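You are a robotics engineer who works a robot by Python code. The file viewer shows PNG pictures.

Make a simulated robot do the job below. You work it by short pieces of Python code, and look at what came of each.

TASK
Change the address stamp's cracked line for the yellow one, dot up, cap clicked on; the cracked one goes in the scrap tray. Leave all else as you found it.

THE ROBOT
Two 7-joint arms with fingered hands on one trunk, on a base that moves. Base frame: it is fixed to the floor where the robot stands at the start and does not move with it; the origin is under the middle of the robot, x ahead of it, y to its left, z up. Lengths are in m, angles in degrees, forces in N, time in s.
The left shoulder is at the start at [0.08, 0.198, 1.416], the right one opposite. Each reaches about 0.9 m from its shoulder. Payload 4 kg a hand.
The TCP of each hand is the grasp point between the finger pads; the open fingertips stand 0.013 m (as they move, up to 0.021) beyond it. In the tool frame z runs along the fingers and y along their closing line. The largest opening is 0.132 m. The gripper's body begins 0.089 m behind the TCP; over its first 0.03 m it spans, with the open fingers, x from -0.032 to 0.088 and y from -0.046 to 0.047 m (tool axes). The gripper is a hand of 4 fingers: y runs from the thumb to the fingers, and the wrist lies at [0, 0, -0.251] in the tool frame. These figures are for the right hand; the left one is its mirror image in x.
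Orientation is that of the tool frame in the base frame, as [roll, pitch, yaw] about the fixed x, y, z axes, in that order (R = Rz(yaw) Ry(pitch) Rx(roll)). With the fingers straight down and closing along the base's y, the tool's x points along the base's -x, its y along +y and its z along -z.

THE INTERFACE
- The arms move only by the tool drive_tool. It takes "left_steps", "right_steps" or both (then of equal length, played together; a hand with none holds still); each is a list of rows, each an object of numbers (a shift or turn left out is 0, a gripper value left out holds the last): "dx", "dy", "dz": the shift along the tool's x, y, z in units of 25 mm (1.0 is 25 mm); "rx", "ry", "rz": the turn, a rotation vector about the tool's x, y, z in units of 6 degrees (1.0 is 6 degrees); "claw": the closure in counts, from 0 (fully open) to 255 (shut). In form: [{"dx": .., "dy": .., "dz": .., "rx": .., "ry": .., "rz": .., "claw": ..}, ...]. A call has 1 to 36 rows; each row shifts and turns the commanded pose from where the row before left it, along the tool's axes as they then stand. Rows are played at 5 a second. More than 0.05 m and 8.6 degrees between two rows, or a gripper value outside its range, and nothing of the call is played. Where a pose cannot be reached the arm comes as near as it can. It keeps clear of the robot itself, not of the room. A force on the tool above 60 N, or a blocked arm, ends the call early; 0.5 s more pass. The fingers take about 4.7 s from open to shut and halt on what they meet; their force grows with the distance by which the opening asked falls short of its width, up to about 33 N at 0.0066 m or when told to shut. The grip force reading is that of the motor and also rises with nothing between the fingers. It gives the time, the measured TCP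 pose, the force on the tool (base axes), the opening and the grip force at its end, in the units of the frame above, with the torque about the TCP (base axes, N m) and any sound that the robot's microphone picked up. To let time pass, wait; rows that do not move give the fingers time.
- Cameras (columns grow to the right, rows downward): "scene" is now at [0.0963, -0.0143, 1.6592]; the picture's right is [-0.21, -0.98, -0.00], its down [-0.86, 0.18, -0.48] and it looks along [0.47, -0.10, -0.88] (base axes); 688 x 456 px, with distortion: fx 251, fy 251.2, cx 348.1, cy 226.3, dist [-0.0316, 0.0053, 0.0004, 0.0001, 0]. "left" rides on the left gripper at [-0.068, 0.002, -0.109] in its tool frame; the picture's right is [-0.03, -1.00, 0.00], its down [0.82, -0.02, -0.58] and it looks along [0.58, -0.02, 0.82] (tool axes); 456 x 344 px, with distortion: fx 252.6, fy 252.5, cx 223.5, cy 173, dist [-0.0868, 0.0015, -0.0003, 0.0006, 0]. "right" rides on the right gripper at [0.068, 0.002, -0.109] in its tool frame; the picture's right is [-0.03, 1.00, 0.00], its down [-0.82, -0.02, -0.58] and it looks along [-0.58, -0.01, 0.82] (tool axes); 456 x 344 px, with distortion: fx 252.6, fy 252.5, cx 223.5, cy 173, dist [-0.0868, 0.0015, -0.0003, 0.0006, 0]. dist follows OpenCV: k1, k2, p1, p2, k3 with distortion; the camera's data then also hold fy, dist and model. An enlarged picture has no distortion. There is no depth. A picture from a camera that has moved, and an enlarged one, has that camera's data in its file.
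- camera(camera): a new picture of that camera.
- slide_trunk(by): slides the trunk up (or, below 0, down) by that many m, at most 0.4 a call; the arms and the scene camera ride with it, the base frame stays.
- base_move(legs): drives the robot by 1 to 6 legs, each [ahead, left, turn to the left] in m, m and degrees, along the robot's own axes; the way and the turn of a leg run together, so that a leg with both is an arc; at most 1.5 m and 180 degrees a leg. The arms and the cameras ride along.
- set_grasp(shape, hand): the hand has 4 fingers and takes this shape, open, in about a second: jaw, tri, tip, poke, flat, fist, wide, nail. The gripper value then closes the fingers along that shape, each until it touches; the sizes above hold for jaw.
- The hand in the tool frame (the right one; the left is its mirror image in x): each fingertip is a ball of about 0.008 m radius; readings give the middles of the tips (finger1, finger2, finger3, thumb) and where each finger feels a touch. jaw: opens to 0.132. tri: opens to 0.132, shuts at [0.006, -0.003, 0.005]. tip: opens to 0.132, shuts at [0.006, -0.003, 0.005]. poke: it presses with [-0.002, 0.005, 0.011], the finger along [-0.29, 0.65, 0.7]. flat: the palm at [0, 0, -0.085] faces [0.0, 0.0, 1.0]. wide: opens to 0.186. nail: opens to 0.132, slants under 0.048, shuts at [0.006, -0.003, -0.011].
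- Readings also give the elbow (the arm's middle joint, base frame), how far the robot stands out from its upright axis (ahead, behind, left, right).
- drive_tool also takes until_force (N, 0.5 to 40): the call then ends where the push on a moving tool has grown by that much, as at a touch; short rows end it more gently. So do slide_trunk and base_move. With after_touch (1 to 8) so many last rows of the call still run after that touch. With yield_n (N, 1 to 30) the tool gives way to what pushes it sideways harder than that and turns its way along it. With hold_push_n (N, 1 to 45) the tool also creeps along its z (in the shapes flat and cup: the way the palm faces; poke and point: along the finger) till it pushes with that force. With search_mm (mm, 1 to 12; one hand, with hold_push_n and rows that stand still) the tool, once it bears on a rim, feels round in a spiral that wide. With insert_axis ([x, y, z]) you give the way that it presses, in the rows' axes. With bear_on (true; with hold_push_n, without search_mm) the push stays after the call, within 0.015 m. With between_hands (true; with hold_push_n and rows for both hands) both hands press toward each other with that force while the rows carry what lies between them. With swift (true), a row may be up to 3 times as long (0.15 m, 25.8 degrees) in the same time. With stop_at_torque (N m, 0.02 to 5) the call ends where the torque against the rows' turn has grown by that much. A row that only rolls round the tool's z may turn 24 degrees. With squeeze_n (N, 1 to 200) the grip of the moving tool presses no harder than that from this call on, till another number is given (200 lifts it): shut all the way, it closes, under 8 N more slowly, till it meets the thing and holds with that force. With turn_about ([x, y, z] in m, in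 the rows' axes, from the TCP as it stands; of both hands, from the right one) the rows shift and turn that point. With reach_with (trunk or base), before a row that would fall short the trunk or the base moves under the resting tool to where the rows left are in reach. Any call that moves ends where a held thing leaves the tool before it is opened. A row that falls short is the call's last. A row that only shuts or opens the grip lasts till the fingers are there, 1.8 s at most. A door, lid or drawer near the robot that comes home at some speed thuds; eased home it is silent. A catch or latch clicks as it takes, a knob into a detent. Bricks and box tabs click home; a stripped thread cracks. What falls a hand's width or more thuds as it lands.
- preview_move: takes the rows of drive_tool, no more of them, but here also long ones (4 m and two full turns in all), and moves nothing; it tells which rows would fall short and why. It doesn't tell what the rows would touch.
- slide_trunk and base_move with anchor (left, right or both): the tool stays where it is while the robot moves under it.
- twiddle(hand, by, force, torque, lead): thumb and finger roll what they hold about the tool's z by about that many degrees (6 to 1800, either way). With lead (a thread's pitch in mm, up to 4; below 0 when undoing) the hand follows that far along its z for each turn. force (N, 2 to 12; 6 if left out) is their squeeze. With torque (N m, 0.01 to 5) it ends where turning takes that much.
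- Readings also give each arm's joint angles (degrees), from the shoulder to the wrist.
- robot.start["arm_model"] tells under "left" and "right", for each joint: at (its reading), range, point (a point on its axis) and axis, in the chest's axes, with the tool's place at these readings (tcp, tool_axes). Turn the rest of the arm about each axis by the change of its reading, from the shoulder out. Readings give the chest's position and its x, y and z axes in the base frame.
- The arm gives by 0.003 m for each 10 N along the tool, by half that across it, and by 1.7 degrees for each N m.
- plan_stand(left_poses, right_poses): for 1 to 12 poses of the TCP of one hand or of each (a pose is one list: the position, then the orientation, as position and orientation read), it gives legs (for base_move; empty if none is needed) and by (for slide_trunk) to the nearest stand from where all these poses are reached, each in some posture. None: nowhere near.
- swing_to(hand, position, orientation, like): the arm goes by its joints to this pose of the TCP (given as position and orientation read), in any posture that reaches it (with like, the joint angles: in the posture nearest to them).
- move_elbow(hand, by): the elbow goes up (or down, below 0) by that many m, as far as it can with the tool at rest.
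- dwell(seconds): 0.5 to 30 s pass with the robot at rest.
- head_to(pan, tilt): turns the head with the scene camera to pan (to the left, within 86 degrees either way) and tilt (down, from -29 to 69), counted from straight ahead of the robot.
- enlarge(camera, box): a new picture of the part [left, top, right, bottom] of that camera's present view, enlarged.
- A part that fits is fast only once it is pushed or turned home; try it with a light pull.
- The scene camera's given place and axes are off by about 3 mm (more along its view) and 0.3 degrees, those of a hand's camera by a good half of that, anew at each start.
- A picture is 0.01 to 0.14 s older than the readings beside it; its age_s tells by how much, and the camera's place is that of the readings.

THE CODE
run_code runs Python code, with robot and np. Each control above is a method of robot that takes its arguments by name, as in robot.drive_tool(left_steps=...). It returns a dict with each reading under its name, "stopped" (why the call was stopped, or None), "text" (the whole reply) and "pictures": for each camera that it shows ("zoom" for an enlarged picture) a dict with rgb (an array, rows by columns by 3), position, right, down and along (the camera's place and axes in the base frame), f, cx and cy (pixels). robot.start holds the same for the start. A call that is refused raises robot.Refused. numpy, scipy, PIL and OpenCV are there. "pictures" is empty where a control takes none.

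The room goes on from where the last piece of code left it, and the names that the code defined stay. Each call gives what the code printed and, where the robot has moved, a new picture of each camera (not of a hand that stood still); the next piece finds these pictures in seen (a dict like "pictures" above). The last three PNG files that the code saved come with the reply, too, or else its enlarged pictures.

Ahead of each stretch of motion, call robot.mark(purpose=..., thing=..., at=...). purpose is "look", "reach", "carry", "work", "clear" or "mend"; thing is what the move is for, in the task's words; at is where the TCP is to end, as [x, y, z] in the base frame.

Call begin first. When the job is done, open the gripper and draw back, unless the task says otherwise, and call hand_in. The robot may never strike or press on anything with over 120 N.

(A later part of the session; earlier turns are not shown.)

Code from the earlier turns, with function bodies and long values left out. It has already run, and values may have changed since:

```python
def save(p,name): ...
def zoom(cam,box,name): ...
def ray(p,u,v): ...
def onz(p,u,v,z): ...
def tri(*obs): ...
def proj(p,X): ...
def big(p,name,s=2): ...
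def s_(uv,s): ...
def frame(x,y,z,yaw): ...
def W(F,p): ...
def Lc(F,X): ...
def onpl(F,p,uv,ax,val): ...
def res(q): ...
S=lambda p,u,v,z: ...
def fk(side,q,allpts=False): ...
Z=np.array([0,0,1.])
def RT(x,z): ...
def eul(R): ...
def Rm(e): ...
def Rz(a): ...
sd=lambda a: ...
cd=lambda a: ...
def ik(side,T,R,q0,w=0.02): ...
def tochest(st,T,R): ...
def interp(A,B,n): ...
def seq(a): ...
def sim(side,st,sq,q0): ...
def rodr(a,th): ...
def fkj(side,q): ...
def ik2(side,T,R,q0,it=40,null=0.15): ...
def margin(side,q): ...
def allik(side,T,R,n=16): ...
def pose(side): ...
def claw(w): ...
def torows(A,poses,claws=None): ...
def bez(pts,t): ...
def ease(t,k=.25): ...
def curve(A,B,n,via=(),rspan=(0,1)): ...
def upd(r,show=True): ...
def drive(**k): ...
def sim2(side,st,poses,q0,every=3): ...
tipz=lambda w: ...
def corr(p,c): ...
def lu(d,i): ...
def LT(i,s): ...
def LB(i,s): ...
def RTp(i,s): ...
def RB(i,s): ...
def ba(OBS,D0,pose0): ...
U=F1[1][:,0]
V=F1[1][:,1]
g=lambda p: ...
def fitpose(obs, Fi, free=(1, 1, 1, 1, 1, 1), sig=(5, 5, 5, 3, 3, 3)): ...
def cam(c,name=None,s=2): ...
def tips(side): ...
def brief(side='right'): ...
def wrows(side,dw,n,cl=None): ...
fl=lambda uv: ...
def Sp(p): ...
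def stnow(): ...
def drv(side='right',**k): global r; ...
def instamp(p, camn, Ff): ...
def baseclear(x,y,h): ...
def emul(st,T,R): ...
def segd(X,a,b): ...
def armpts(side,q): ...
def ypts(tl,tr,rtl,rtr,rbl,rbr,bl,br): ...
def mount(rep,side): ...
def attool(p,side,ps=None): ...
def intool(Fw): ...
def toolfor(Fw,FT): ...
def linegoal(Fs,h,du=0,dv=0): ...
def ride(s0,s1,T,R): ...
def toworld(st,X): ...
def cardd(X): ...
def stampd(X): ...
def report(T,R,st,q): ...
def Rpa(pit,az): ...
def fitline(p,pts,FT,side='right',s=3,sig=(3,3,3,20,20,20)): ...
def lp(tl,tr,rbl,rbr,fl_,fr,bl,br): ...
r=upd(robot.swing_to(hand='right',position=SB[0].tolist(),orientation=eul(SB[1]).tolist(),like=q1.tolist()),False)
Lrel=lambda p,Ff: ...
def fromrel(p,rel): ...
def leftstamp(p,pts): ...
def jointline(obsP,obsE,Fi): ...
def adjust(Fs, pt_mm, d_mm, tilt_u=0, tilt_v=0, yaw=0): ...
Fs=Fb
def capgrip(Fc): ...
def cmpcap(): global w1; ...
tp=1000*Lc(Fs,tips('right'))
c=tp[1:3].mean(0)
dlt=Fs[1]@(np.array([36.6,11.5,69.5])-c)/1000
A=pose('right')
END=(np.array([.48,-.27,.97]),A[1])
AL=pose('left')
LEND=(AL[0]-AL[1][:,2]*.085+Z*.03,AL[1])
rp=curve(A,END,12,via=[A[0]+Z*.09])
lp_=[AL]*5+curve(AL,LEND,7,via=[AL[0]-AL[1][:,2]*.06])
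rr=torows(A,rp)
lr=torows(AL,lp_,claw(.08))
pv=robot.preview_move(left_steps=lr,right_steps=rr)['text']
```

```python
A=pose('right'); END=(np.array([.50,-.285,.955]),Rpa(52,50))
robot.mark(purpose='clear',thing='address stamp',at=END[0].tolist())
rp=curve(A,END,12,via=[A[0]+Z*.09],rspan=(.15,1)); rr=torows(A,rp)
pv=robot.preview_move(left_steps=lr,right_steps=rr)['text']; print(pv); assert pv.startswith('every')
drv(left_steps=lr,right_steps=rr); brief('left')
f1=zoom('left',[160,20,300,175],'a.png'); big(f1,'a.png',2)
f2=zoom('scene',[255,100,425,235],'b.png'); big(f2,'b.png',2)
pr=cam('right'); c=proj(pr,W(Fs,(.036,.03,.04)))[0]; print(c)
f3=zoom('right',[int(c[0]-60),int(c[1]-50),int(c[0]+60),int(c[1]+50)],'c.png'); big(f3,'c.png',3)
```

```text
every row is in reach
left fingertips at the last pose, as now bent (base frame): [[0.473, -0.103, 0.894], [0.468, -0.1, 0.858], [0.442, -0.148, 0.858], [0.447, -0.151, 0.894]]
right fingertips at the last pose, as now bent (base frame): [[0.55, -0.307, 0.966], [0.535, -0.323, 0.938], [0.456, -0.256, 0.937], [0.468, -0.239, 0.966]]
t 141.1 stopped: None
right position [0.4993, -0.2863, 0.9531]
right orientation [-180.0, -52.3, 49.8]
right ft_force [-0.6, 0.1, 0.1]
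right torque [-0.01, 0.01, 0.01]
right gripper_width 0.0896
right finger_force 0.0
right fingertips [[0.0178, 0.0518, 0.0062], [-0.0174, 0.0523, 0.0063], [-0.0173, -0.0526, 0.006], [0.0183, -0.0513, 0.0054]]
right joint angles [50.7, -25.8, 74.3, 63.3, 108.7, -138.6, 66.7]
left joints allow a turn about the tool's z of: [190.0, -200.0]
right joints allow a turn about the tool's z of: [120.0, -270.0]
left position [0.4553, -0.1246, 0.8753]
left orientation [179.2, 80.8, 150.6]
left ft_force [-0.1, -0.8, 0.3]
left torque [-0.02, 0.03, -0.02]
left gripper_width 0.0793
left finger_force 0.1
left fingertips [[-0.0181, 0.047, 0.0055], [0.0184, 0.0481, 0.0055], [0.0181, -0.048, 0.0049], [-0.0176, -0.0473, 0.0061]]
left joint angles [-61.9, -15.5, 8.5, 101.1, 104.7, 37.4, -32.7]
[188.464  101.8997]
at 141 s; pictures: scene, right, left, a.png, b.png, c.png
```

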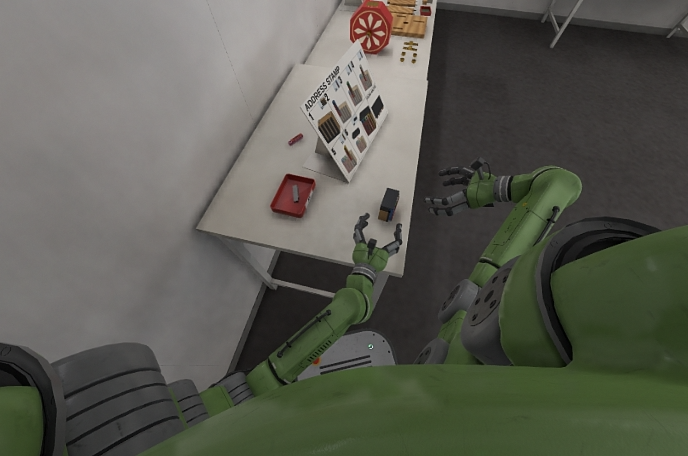

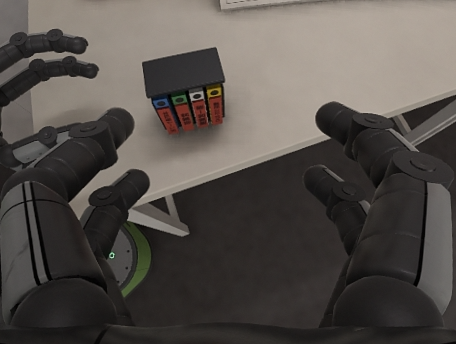

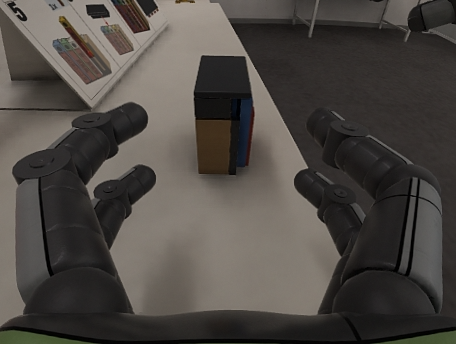

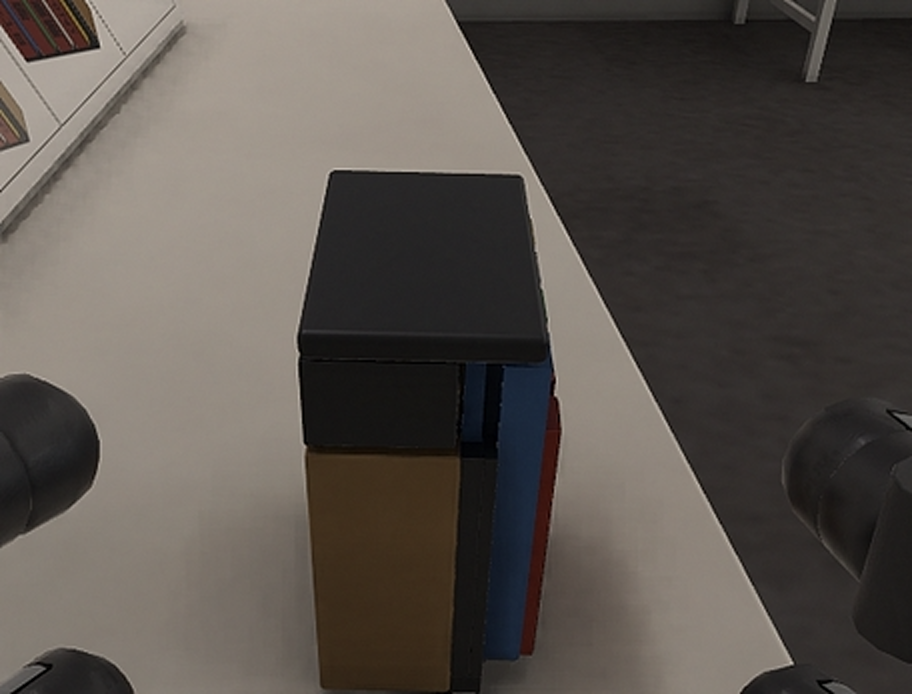

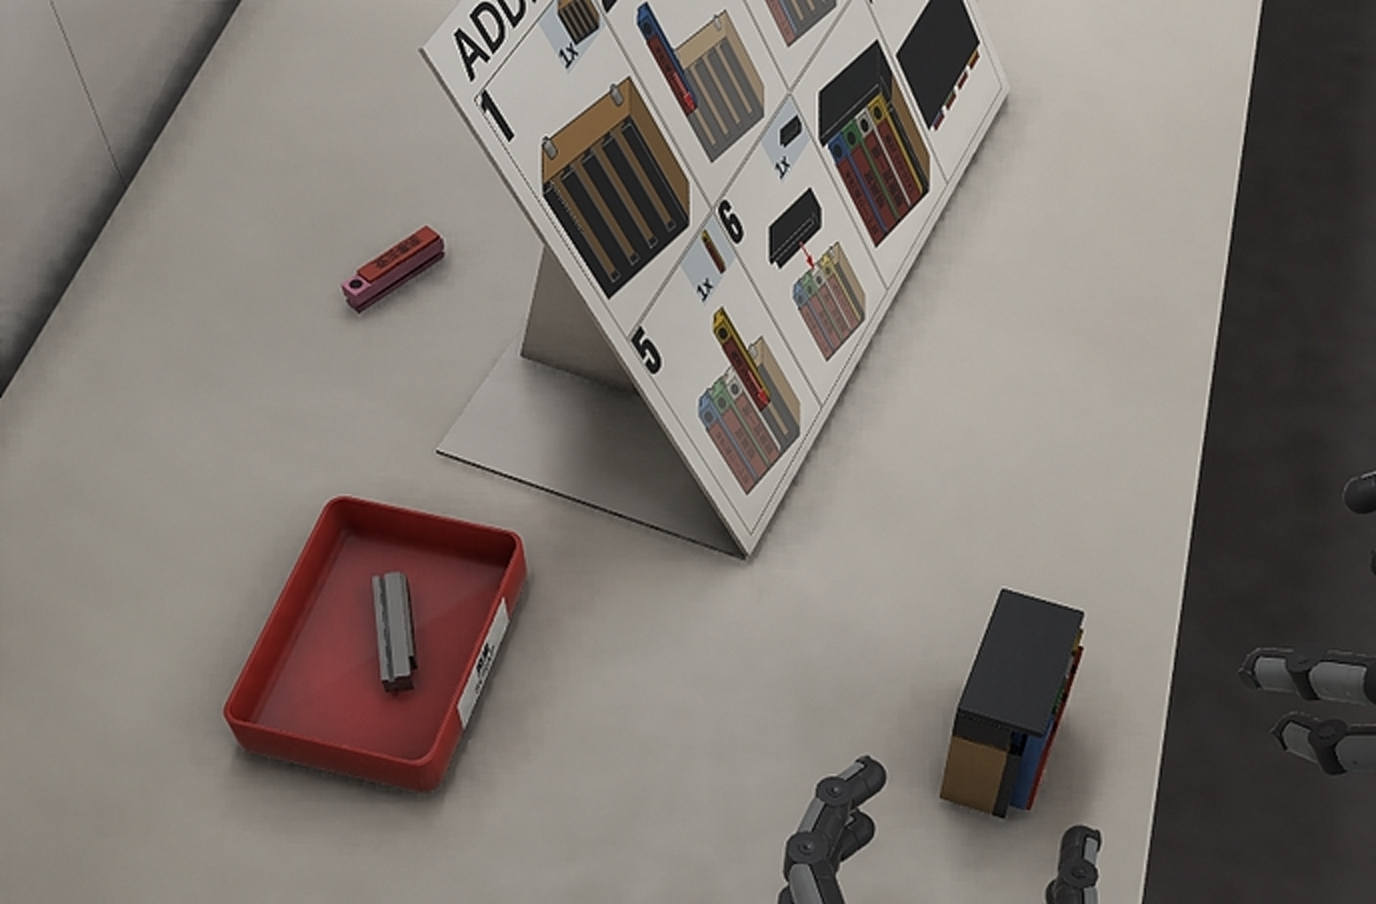

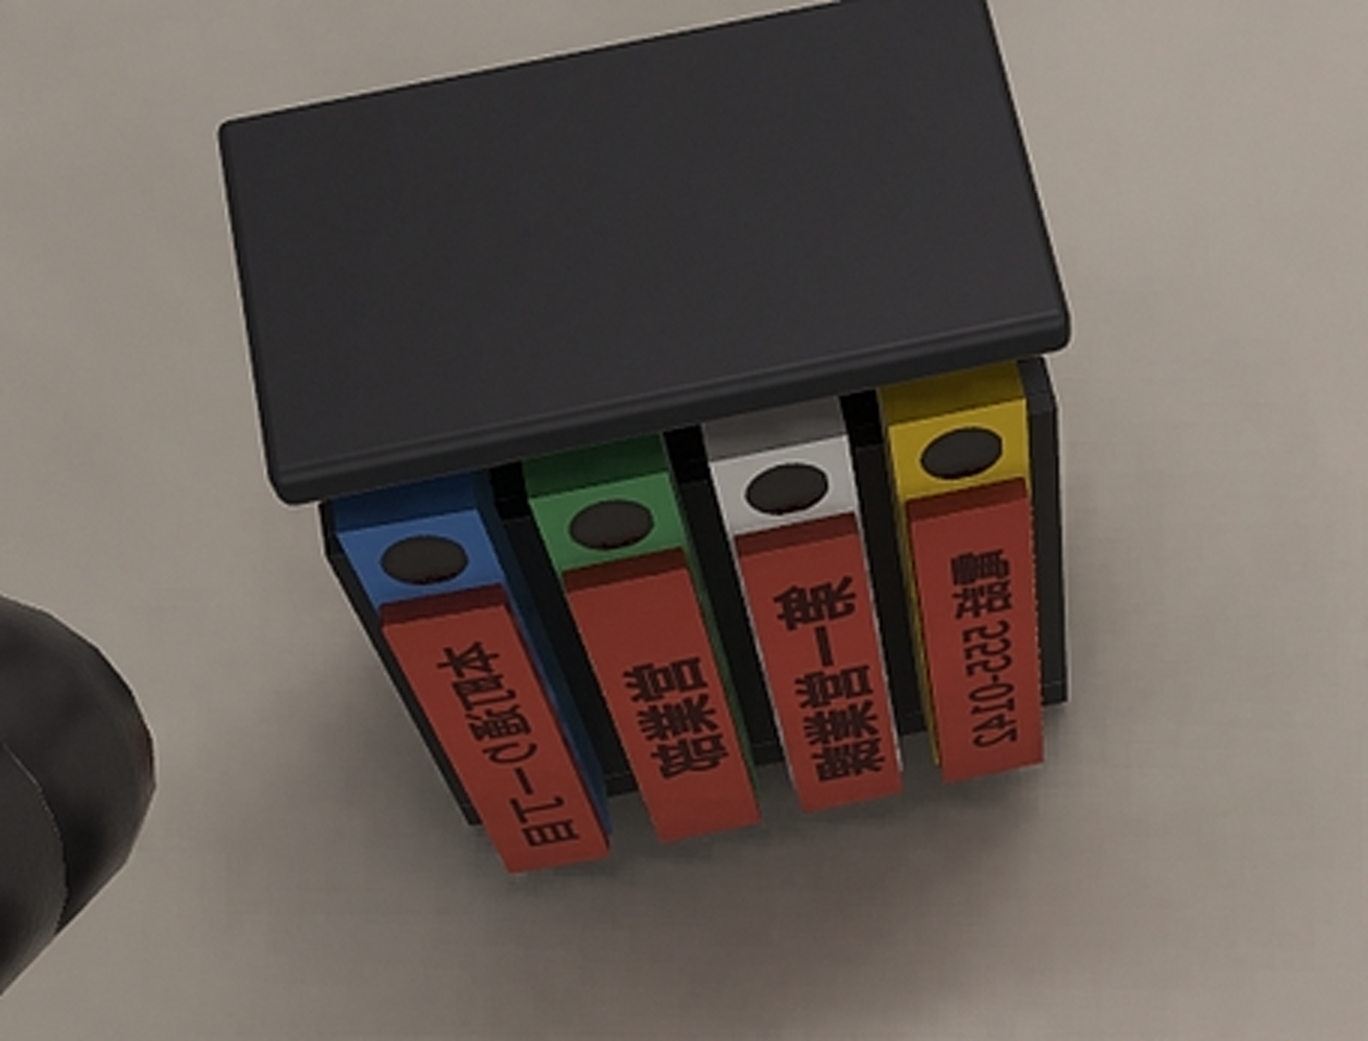

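Request:
hand_in()

```text
Handed in.
```

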